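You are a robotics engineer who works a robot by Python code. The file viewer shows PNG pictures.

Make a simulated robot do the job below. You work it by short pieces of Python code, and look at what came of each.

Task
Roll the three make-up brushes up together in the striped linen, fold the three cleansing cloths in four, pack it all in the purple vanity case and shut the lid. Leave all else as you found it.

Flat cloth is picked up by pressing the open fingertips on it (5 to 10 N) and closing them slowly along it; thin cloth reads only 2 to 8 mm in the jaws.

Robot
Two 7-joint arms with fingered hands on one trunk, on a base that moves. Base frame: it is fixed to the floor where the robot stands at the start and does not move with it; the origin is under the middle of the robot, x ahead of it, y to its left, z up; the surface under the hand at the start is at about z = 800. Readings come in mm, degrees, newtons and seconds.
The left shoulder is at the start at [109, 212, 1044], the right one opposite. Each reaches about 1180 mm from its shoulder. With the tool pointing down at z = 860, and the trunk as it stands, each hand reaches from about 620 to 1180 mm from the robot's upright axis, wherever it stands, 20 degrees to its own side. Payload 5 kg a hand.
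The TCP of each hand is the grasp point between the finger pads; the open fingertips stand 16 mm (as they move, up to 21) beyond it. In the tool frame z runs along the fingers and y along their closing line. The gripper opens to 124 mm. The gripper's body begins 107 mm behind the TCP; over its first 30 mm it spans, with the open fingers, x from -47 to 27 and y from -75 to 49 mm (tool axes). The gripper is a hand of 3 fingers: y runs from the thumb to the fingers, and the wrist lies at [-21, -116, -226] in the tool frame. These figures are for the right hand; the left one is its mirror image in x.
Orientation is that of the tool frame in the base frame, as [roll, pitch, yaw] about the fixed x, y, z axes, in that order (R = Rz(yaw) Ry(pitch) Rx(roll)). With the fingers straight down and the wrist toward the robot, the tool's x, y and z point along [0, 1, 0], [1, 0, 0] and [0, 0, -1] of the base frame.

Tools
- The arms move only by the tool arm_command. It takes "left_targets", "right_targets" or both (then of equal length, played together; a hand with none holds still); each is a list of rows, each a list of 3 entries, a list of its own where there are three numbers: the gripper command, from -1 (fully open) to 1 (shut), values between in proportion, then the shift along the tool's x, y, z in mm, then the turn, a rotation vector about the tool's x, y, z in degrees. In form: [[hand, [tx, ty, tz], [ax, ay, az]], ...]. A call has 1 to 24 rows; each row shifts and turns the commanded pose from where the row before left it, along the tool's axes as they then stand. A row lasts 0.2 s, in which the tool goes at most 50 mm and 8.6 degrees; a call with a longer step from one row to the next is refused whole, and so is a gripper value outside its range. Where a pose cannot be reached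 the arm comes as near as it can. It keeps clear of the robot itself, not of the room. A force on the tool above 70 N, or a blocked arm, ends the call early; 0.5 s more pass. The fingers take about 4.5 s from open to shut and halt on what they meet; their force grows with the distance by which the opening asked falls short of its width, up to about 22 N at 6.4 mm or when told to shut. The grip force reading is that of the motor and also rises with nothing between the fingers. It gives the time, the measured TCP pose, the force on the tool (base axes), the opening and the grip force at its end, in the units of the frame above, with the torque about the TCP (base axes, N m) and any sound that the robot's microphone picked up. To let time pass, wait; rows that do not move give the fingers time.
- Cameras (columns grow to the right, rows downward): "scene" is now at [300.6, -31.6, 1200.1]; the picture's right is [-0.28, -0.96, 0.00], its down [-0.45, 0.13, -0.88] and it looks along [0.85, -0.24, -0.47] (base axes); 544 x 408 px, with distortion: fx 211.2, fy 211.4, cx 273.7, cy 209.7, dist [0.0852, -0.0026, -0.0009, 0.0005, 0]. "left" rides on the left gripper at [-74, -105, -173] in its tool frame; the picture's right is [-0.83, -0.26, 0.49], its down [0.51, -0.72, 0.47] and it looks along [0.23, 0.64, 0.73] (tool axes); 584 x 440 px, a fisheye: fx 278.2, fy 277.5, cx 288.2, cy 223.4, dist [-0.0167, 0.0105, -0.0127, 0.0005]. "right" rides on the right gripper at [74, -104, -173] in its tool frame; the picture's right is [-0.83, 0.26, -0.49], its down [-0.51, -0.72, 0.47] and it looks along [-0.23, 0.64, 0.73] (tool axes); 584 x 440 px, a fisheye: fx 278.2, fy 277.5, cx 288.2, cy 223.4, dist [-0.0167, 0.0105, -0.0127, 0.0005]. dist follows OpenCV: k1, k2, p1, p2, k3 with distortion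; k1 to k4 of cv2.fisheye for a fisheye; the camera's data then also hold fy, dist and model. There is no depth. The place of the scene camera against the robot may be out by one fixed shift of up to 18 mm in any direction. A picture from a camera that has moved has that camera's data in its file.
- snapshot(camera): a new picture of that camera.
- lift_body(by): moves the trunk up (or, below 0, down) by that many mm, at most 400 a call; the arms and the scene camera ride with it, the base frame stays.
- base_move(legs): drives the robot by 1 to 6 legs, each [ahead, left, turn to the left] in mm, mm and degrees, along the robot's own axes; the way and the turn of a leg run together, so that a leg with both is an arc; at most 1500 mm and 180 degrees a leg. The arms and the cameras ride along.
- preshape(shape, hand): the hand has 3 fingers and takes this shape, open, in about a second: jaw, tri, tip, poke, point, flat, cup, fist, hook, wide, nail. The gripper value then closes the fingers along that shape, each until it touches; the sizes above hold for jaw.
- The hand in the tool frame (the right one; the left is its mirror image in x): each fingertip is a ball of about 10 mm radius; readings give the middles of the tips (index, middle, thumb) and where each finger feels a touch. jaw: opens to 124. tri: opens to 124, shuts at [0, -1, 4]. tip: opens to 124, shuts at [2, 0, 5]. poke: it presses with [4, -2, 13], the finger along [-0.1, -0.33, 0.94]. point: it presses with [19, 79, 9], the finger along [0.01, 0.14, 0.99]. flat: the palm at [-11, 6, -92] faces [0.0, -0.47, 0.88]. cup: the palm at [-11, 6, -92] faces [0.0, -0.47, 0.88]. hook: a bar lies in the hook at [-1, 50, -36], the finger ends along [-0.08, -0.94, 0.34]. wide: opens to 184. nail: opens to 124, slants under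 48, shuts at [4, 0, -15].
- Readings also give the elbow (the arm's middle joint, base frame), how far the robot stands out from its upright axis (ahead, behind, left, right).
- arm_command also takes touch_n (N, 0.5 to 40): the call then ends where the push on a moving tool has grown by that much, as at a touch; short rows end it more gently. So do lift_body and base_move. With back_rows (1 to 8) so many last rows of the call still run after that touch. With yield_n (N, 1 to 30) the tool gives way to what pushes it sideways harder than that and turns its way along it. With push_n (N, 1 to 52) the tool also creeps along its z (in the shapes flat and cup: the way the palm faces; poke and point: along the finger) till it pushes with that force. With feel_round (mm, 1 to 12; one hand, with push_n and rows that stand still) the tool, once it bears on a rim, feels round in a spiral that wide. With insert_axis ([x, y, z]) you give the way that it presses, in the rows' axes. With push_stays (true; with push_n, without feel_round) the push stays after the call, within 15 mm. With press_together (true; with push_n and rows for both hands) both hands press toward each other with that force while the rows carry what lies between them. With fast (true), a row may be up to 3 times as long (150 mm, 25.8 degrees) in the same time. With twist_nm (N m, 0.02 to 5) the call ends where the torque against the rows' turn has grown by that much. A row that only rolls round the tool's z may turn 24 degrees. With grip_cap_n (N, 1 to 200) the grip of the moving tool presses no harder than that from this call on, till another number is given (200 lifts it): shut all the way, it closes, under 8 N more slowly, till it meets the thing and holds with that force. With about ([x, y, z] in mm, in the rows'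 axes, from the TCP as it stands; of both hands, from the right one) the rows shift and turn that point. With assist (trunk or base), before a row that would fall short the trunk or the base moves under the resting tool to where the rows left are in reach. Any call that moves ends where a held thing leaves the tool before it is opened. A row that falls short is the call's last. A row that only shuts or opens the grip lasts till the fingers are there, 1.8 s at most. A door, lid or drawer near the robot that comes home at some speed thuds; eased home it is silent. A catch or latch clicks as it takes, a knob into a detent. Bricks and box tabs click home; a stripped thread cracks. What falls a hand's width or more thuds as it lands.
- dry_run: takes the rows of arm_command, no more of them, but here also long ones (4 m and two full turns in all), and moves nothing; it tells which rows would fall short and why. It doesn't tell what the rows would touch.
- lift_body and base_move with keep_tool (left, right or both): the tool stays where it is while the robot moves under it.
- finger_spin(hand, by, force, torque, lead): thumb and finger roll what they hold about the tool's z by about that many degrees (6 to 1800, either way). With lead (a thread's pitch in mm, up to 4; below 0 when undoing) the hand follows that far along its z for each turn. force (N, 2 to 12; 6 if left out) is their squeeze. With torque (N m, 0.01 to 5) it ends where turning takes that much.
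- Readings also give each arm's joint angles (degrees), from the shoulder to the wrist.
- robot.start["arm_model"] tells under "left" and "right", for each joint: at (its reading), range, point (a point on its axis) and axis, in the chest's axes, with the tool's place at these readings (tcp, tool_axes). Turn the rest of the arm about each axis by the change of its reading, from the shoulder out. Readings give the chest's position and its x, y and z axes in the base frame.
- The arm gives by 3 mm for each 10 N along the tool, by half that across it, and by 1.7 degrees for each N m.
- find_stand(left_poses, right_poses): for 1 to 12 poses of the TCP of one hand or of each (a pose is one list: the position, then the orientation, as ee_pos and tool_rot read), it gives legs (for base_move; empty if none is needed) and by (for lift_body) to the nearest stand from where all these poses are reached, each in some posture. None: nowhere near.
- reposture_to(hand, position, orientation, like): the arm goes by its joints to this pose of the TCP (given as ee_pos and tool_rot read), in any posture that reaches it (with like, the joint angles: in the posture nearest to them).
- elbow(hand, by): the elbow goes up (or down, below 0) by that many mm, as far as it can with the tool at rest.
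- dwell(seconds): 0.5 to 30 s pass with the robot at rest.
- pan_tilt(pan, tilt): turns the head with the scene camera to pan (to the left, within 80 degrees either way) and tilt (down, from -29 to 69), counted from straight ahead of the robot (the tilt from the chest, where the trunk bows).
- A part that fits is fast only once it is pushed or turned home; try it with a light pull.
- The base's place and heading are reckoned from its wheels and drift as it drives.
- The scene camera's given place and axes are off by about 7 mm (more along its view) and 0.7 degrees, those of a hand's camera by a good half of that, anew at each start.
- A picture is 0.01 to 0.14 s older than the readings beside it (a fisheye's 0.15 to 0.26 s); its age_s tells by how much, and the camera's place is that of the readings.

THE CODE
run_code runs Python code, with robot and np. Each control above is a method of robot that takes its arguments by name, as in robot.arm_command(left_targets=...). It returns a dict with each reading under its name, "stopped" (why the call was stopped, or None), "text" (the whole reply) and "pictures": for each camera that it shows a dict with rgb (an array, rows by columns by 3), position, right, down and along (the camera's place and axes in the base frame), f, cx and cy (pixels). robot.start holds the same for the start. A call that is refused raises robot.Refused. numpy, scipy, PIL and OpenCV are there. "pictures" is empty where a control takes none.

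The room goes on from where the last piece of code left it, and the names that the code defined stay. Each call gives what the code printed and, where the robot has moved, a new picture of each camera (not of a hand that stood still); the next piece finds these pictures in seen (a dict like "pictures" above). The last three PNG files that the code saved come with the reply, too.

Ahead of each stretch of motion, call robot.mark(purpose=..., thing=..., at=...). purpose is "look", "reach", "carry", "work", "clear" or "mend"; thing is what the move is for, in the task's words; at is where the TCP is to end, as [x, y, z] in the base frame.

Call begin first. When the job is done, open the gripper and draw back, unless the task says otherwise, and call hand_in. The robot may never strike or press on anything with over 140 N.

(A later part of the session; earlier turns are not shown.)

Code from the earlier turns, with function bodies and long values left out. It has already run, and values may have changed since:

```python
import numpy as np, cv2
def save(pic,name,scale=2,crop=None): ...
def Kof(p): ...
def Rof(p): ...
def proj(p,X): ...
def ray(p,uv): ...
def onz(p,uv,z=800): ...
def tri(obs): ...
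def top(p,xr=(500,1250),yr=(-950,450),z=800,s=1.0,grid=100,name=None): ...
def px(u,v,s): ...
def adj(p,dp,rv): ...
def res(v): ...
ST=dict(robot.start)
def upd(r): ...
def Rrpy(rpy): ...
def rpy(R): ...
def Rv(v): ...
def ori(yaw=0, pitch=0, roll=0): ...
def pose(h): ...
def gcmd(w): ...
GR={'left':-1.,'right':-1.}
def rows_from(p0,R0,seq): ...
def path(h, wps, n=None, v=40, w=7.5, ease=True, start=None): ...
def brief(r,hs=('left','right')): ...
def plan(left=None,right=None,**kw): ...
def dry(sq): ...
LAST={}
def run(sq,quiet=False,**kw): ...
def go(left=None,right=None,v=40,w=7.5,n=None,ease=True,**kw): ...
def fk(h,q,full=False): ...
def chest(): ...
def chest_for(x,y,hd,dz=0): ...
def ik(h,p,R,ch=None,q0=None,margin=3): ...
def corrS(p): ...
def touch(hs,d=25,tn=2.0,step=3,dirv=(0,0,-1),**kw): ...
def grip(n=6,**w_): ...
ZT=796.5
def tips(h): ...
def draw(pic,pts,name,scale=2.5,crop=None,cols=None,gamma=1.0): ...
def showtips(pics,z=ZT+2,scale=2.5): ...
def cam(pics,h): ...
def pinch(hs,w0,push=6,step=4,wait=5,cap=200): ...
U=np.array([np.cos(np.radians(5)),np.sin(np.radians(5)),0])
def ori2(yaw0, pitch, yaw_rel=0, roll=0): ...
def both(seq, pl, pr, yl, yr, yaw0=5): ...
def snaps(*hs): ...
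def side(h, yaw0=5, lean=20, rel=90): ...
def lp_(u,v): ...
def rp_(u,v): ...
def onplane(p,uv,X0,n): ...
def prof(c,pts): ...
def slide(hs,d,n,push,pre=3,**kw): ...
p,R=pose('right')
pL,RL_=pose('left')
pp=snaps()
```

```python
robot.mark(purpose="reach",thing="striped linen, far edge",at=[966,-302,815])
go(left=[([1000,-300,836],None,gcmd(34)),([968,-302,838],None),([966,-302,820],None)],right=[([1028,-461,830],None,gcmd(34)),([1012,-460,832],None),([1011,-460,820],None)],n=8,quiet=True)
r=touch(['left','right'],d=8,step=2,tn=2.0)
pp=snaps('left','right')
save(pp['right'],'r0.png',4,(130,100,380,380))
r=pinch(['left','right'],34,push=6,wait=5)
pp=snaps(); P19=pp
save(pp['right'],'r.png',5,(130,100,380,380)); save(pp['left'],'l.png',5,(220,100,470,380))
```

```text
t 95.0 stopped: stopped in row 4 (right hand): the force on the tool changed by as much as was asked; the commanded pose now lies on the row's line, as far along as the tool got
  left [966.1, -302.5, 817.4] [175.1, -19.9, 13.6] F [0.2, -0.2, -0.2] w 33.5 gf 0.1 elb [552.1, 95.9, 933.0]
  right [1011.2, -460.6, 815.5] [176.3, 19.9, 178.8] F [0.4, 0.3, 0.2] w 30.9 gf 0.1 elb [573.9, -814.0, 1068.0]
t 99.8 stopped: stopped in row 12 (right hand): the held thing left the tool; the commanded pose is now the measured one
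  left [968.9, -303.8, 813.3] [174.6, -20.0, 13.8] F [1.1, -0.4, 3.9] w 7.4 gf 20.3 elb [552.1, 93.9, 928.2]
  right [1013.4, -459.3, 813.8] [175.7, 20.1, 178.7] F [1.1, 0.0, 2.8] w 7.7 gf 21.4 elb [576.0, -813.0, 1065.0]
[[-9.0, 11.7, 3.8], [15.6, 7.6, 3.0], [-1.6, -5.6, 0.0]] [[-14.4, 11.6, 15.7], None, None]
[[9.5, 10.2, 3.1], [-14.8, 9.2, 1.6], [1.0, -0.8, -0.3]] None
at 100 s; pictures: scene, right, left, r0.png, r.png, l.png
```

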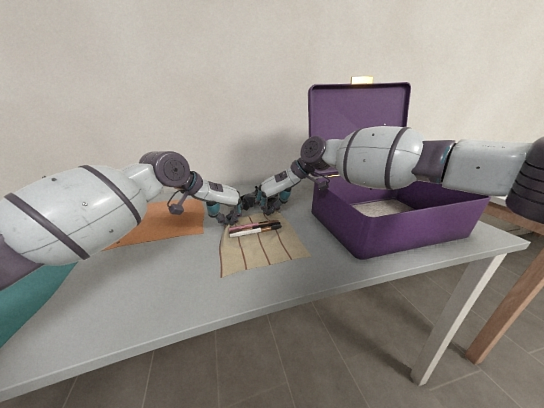

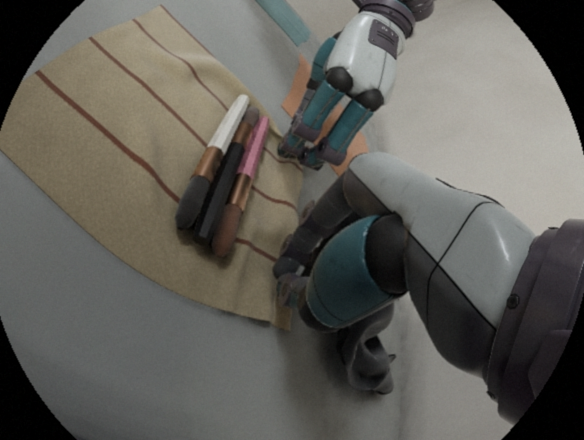

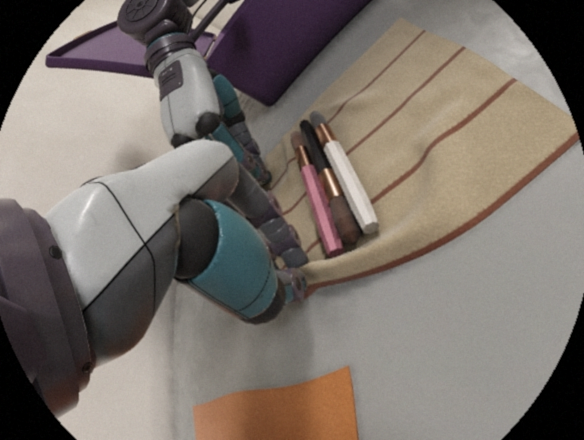

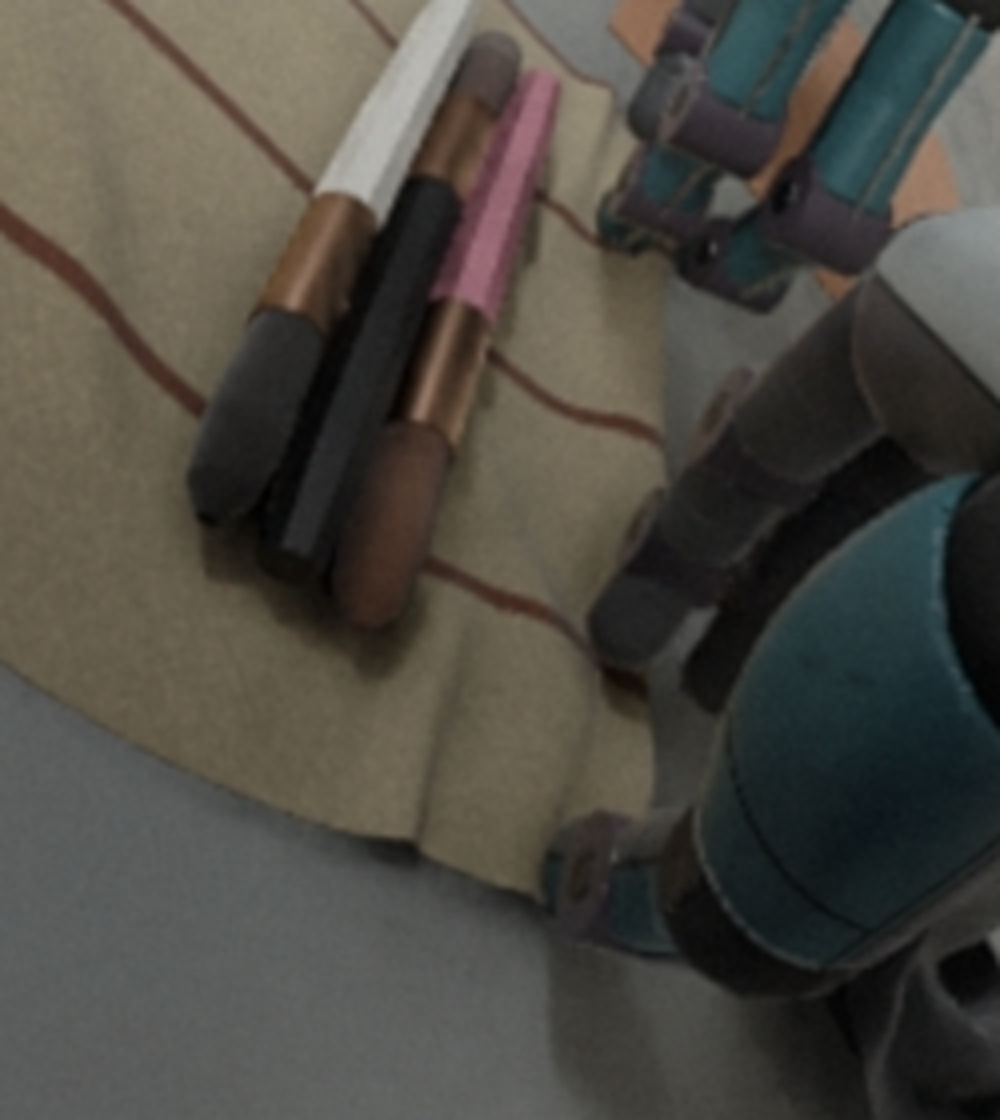

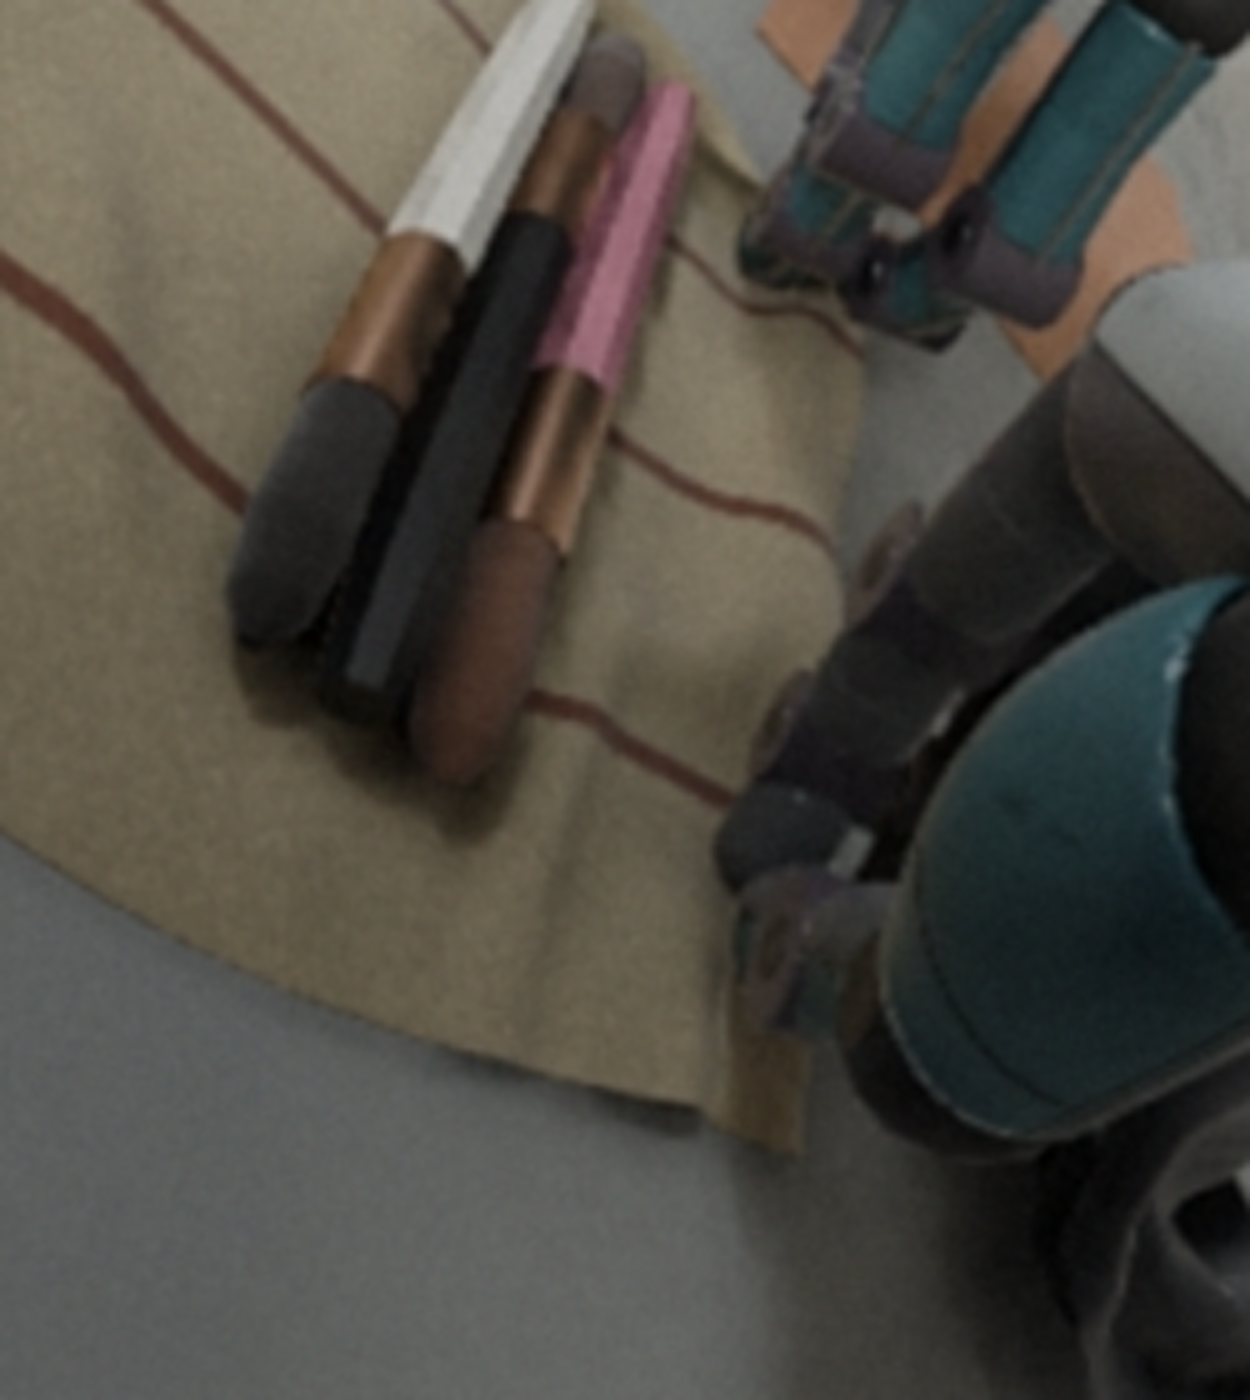

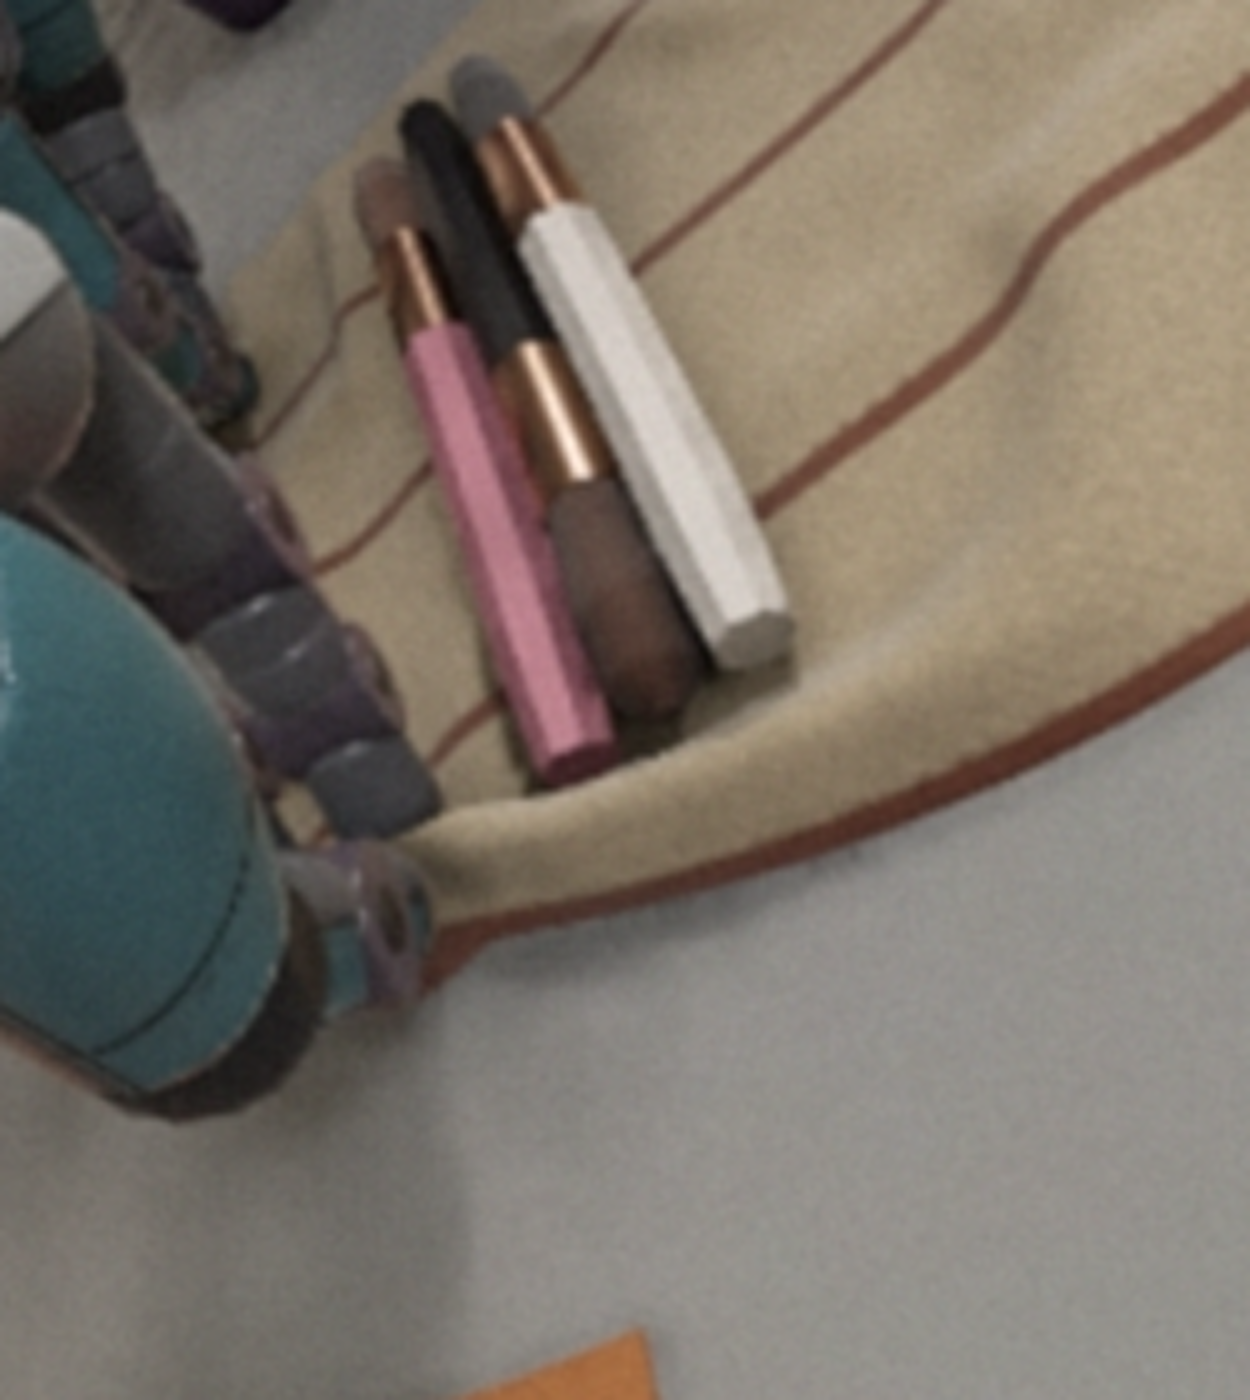

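```python
top(cam(pp,'right'),(860,1060),(-540,-240),z=ZT+3,s=3.5,grid=20,name='r2.png')
RR=ori(65,4)
print(np.array([[8.5,28,5],[-15.5,28,5],[0,-28,3.5],[-21,-116,-226]])@RR.T)
q,e,a,pts=ik('right',[1005,-462,813],RR); print(q,e,a,pts)
```

```text
[[   4.2   29.2   -3. ]
 [  26.    19.1   -3. ]
 [ -11.7  -25.1   -5.4]
 [ -36.5 -128.   217.4]]
[-43.5 138.8  73.2  70.6 127.4 -48.6 -44.4] 0.0004360992641419444 0.0005539062453853153 [[ 170.1 -461.2 1044.3]
 [ 177.7 -544.5 1044.4]
 [ 292.7 -629.  1060. ]
 [ 582.4 -798.3 1089.4]
 [ 719.6 -751.5 1074.4]
 [ 968.9 -590.  1029.8]
 [ 984.1 -557.3  988.4]]
at 100 s; pictures: r2.png
```

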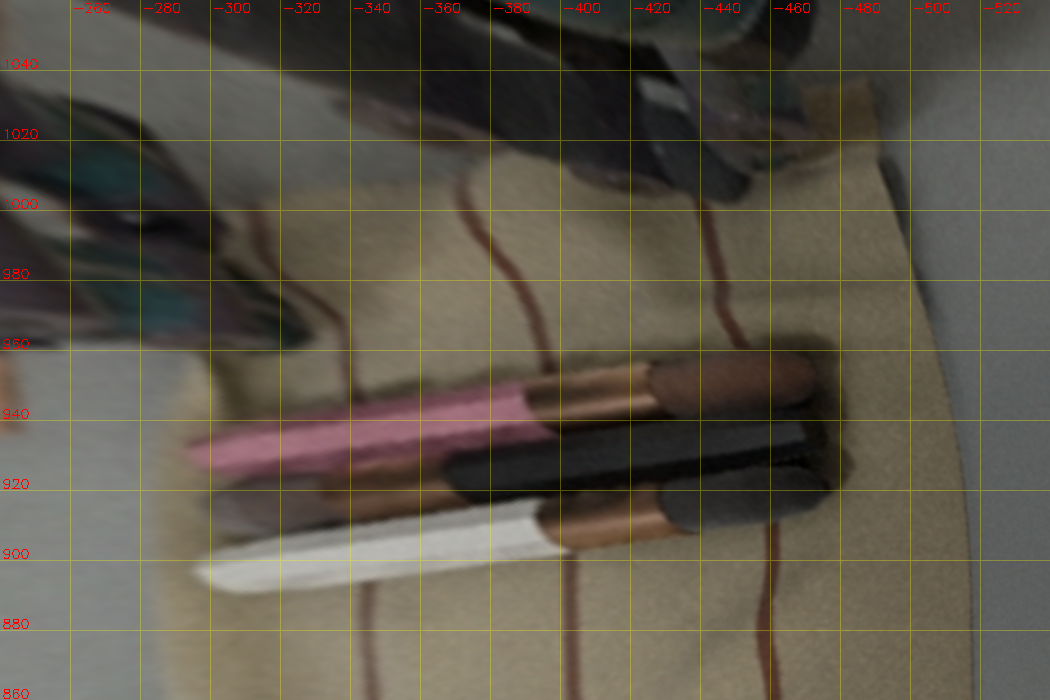

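```python
robot.mark(purpose="mend",thing="striped linen, far edge",at=[1010,-458,813])
GR['left']=1.0
RR=ori(65,6); pL,RL_=pose('left')
sq=plan(right=[([1013,-459,828],None,gcmd(42)),([1010,-458,832],RR),([1010,-458,820],None)],n=9)
sq['left']=[(pL,RL_,1.0)]*9
r=run(sq)
r=touch('right',d=8,step=2,tn=2.0,quiet=True)
r=pinch(['right'],42,push=8,wait=5)
pp=snaps(); P20=pp
save(pp['right'],'r.png',5,(130,100,380,380)); save(pp['left'],'l.png',5,(220,100,470,380))
```

```text
t 102.0 stopped: None
  right [1010.2, -458.0, 817.9] [174.4, 0.3, 154.9] F [-0.1, 0.3, -0.1] w 41.3 gf 0.2 elb [582.9, -798.1, 1087.2]
  left [969.4, -303.8, 813.8] [174.6, -20.1, 13.8] F [1.2, 0.0, 5.1] w 3.2 gf 21.2 elb [552.1, 94.1, 928.8]
t 105.2 stopped: stopped in row 7 (right hand): the held thing left the tool; the commanded pose is now the measured one
  right [1010.7, -458.6, 813.5] [174.7, 0.4, 154.9] F [-0.4, 0.1, -0.1] w 22.0 gf 18.7 elb [584.0, -797.0, 1086.1]
[[9.4, 12.8, 2.4], [-14.7, 18.6, 2.4], [1.8, -5.7, -2.0]] None
at 106 s; pictures: scene, right, left, r.png, l.png
```

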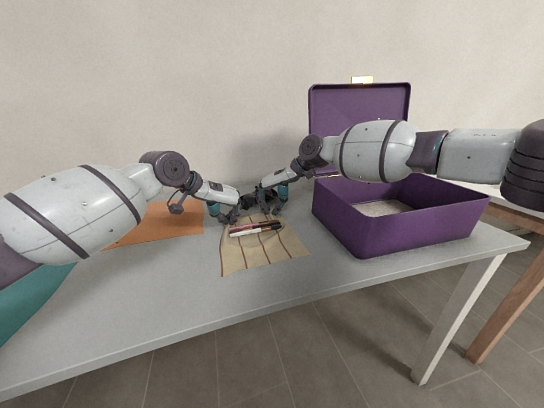

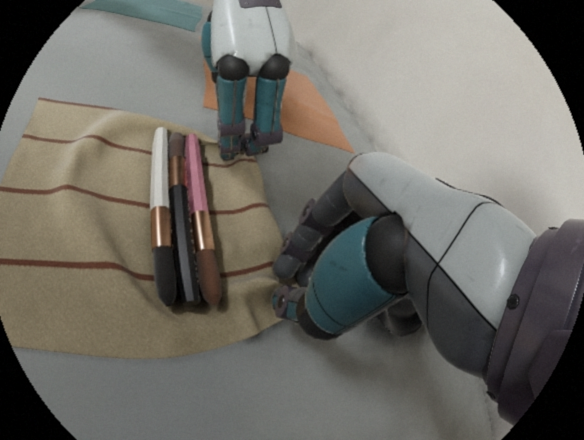

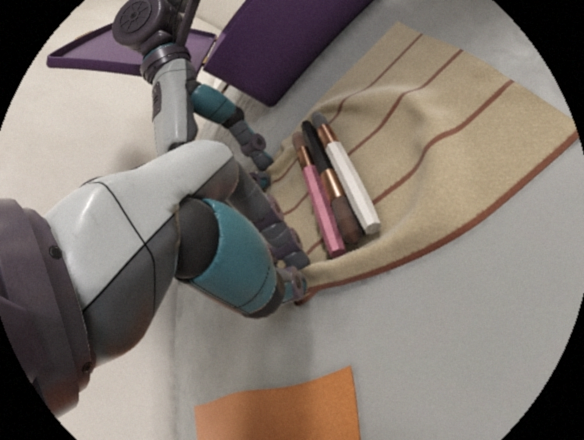

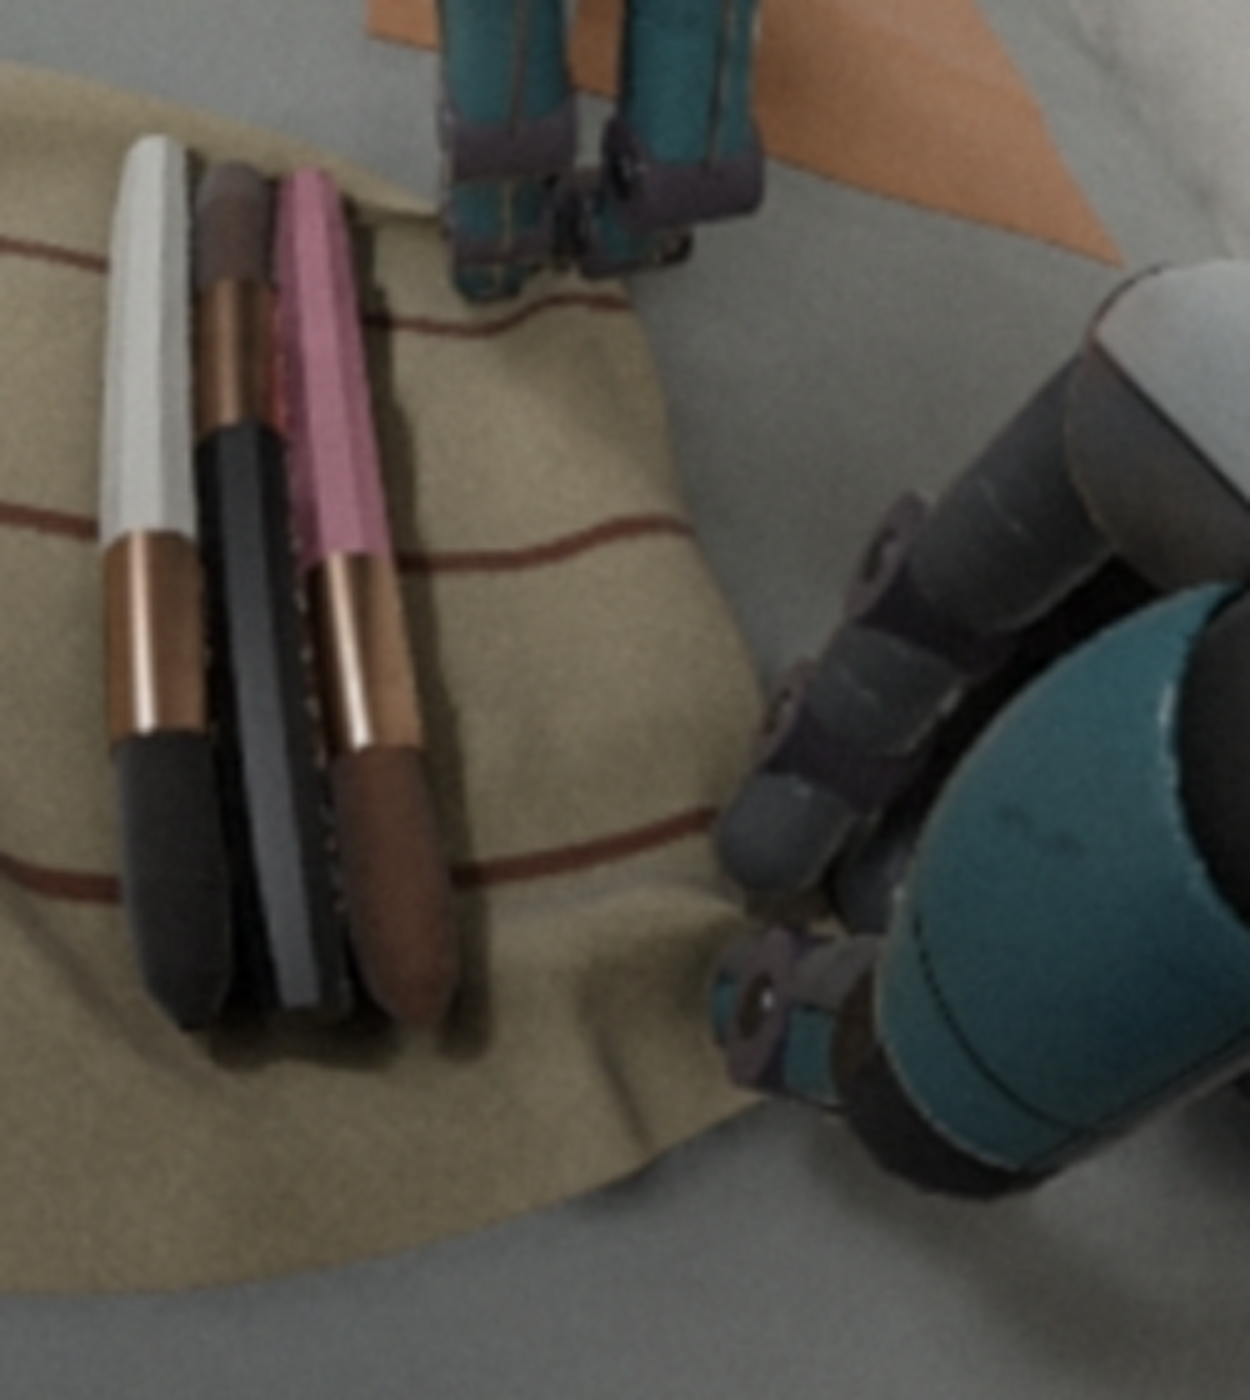

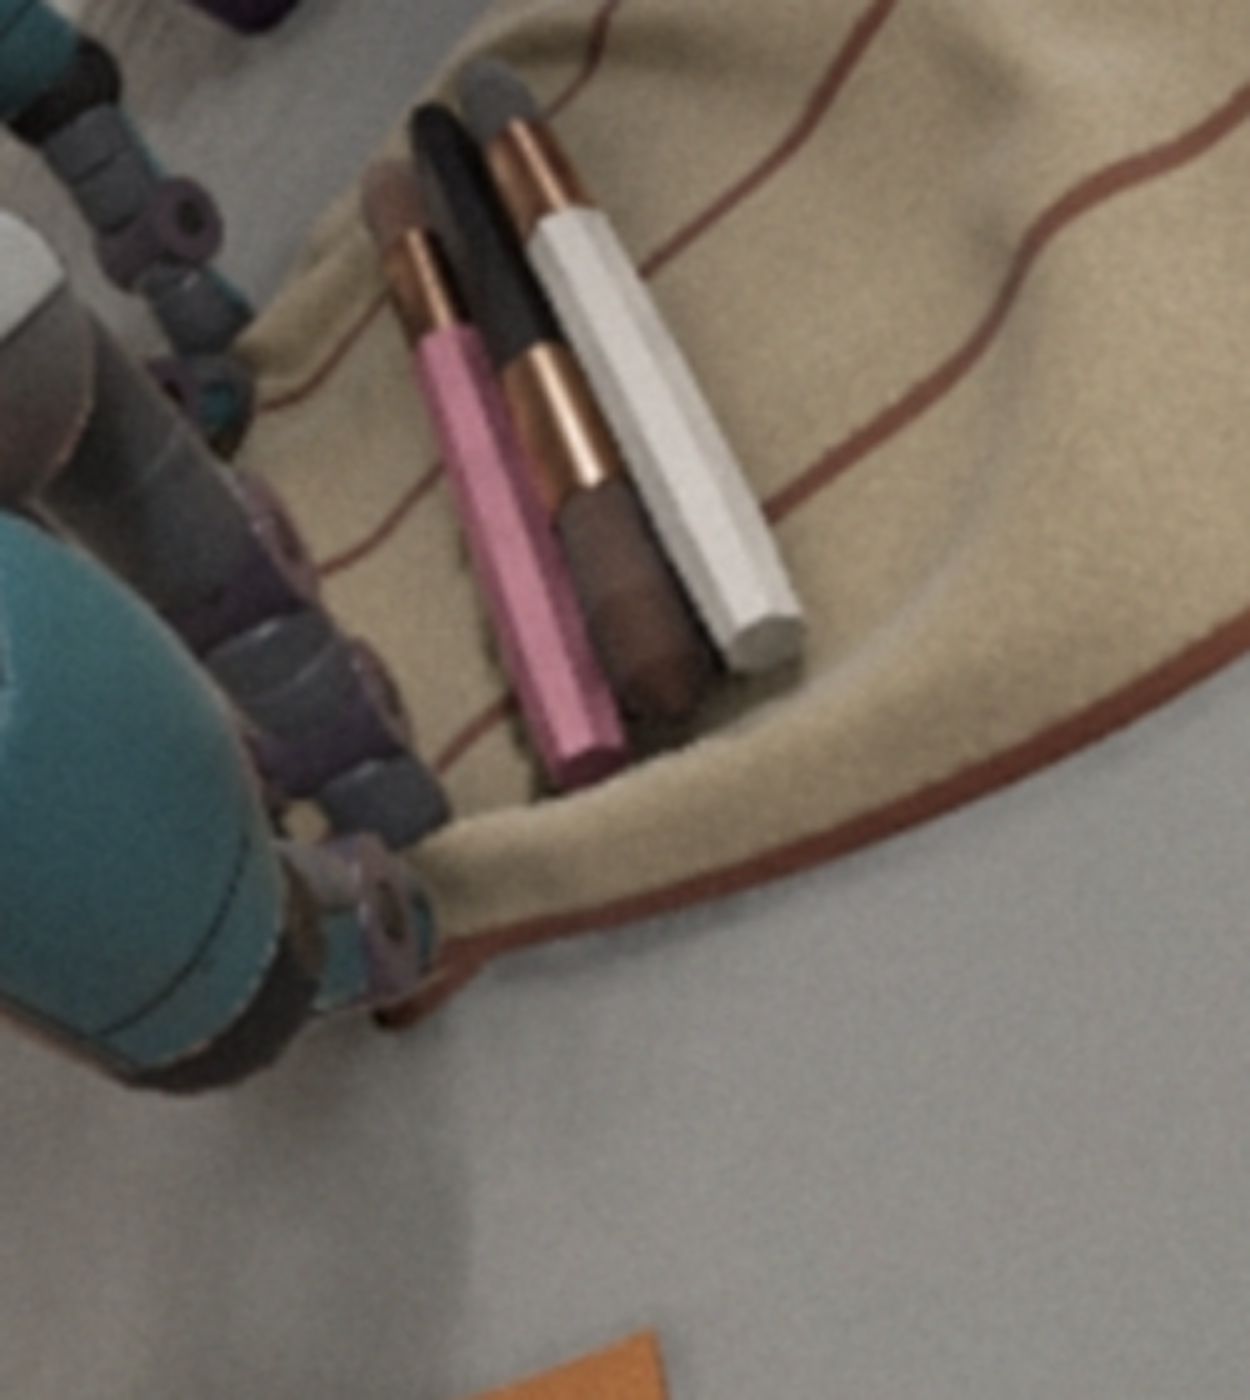

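```python
print(LAST['r']['text'])
r=grip(n=3,right=0,push_n=4); print(r['right_fingertips'],r.get('right_touch'))
pp=snaps(); P21=pp
save(pp['right'],'r.png',5,(130,100,380,380))
```

```text
t: 105.2
left_ee_pos: [969.4, -303.6, 814.3]
left_tool_rot: [174.5, -20.1, 13.8]
left_wrist_force: [0.2, -0.7, 2.3]
left_mean force: [-0.24, 0.0, 0.17]
left_ft_torque: [0.02, 0.01, 0.05]
left_gripper_width: 0.0
left_grip_force: 10.1
left_shape: jaw
left_fingertips: [[-9.0, 9.7, 6.3], [14.7, 5.8, 3.4], [0.6, -6.0, 2.0]]
left_touch: [[-14.1, 12.0, 16.4], -, -]
left_joint angles: [111.3, 25.7, -65.5, 80.7, 81.4, -58.3, -41.4]
left_elbow: [552.1, 94.1, 928.8]
right_ee_pos: [1010.7, -458.6, 813.5]
right_tool_rot: [174.7, 0.4, 154.9]
right_wrist_force: [-0.4, 0.1, -0.1]
right_mean force: [-0.69, -0.82, 6.31]
right_ft_torque: [-0.01, -0.07, -0.03]
right_gripper_width: 22.0
right_grip_force: 18.7
right_shape: jaw
right_fingertips: [[9.4, 12.8, 2.4], [-14.7, 18.6, 2.4], [1.8, -5.7, -2.0]]
right_joint angles: [-44.0, 138.9, 73.7, 70.1, 128.0, -47.6, -45.3]
right_elbow: [584.0, -797.0, 1086.1]
right joints allow a turn about the tool's z of: [110.0, -30.0]
trunk travel left (down, up): [-233.0, 330.0]
robot x, y, heading: [51.7, -341.0, 5.4]
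stands out: [1000.0, 300.0, 490.0, 590.0]
chest position: [143.2, -335.1, 1056.7]
chest axes: [[0.7823, 0.0711, -0.6188], [-0.0906, 0.9959, 0.0], [0.6162, 0.0561, 0.7856]]
head pan, tilt: [-16.1, 27.8]
stopped in row 7 (right hand): the held thing left the tool; the commanded pose is now the measured one
t 107.8 stopped: None
  right [1011.2, -458.5, 810.8] [174.7, 0.4, 154.9] F [-0.8, -1.1, 4.7] w 4.2 gf 21.7 elb [585.0, -796.0, 1085.1]
[[8.9, 9.3, 4.2], [-15.2, 7.9, 3.1], [-1.1, -3.7, 1.2]] [None, None, [3.9, -7.6, 14.2]]
at 108 s; pictures: scene, right, r.png
```

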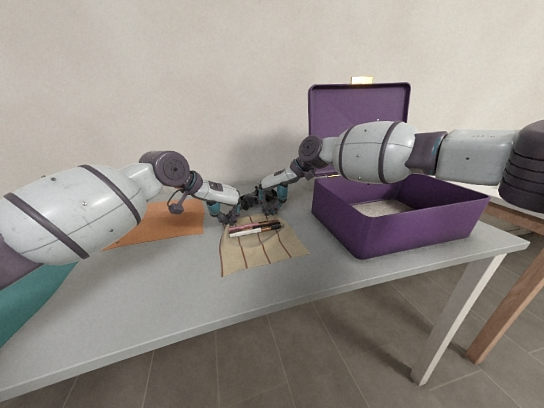

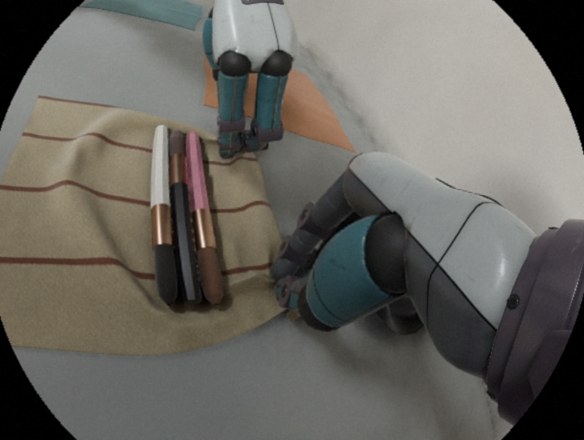

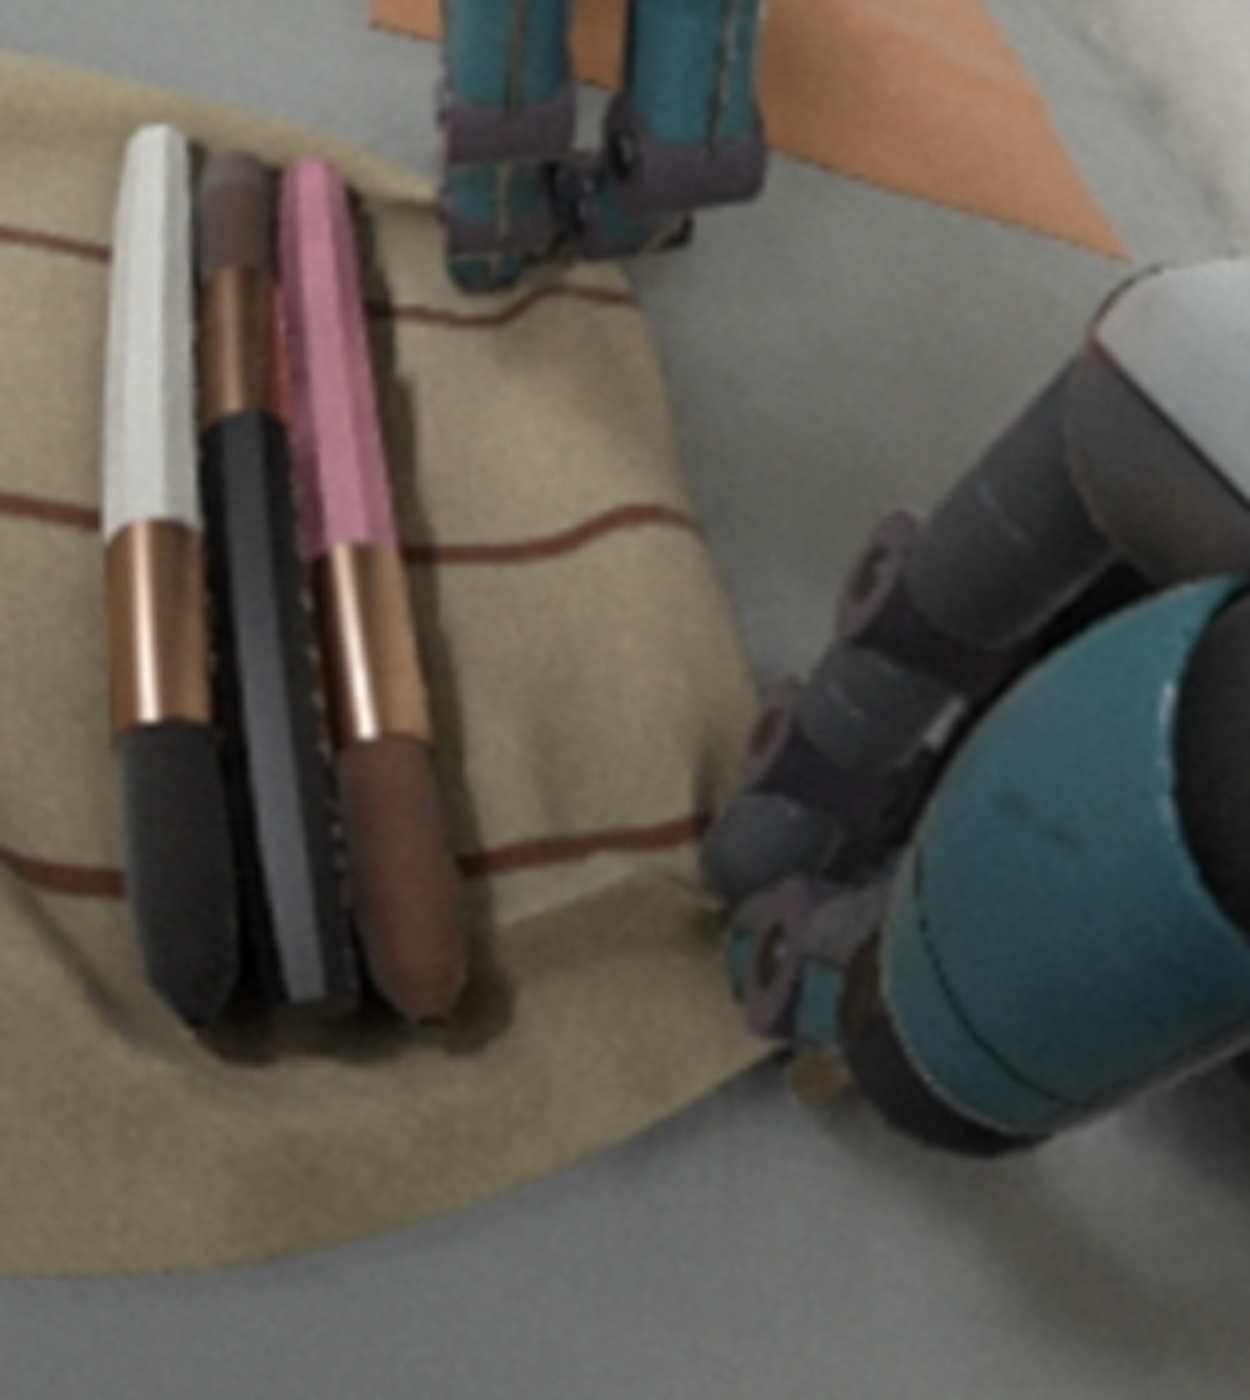

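```python
print(ST['left_gripper_width'],ST['left_grip_force'],ST['left_fingertips'])
robot.mark(purpose="work",thing="striped linen, first turn over the brushes",at=[998,-460,850])
pR,RR_=pose('right'); pL,RL_=pose('left'); GR['left']=GR['right']=1.0
r=go(right=[(pR+[-1,0,15],None),(pR-14*U+[0,0,42],None)],left=[(pL+[-1,0,12],None),(pL-14*U+[0,0,30],None)],v=10)
for h in('left','right'): print(r[h+'_fingertips'])
pp=snaps(); P22=pp
save(pp['right'],'r.png',5,(130,100,380,380)); save(pp['left'],'l.png',5,(220,100,470,380)); save(pp['scene'],'s.png',10,(195,175,315,250))
```

```text
0.0 22.3 [[-9.7, 9.5, 5.9], [14.8, 2.9, 2.6], [-0.2, -5.7, 0.9]]
t 109.5 stopped: None
  left [955.4, -304.9, 843.3] [174.5, -20.1, 13.8] F [-0.1, 0.2, -0.2] w 0.0 gf 10.0 elb [551.0, 101.1, 940.0]
  right [997.5, -459.7, 850.5] [174.7, 0.4, 154.9] F [-0.1, -0.2, -0.1] w 3.6 gf 22.0 elb [574.0, -809.1, 1107.1]
[[-8.5, 11.1, 6.4], [16.4, 4.3, 2.9], [0.2, -5.5, 1.7]]
[[8.9, 9.3, 4.2], [-15.7, 6.6, 2.5], [-1.1, -3.7, 1.2]]
at 110 s; pictures: scene, right, left, r.png, l.png, s.png
```

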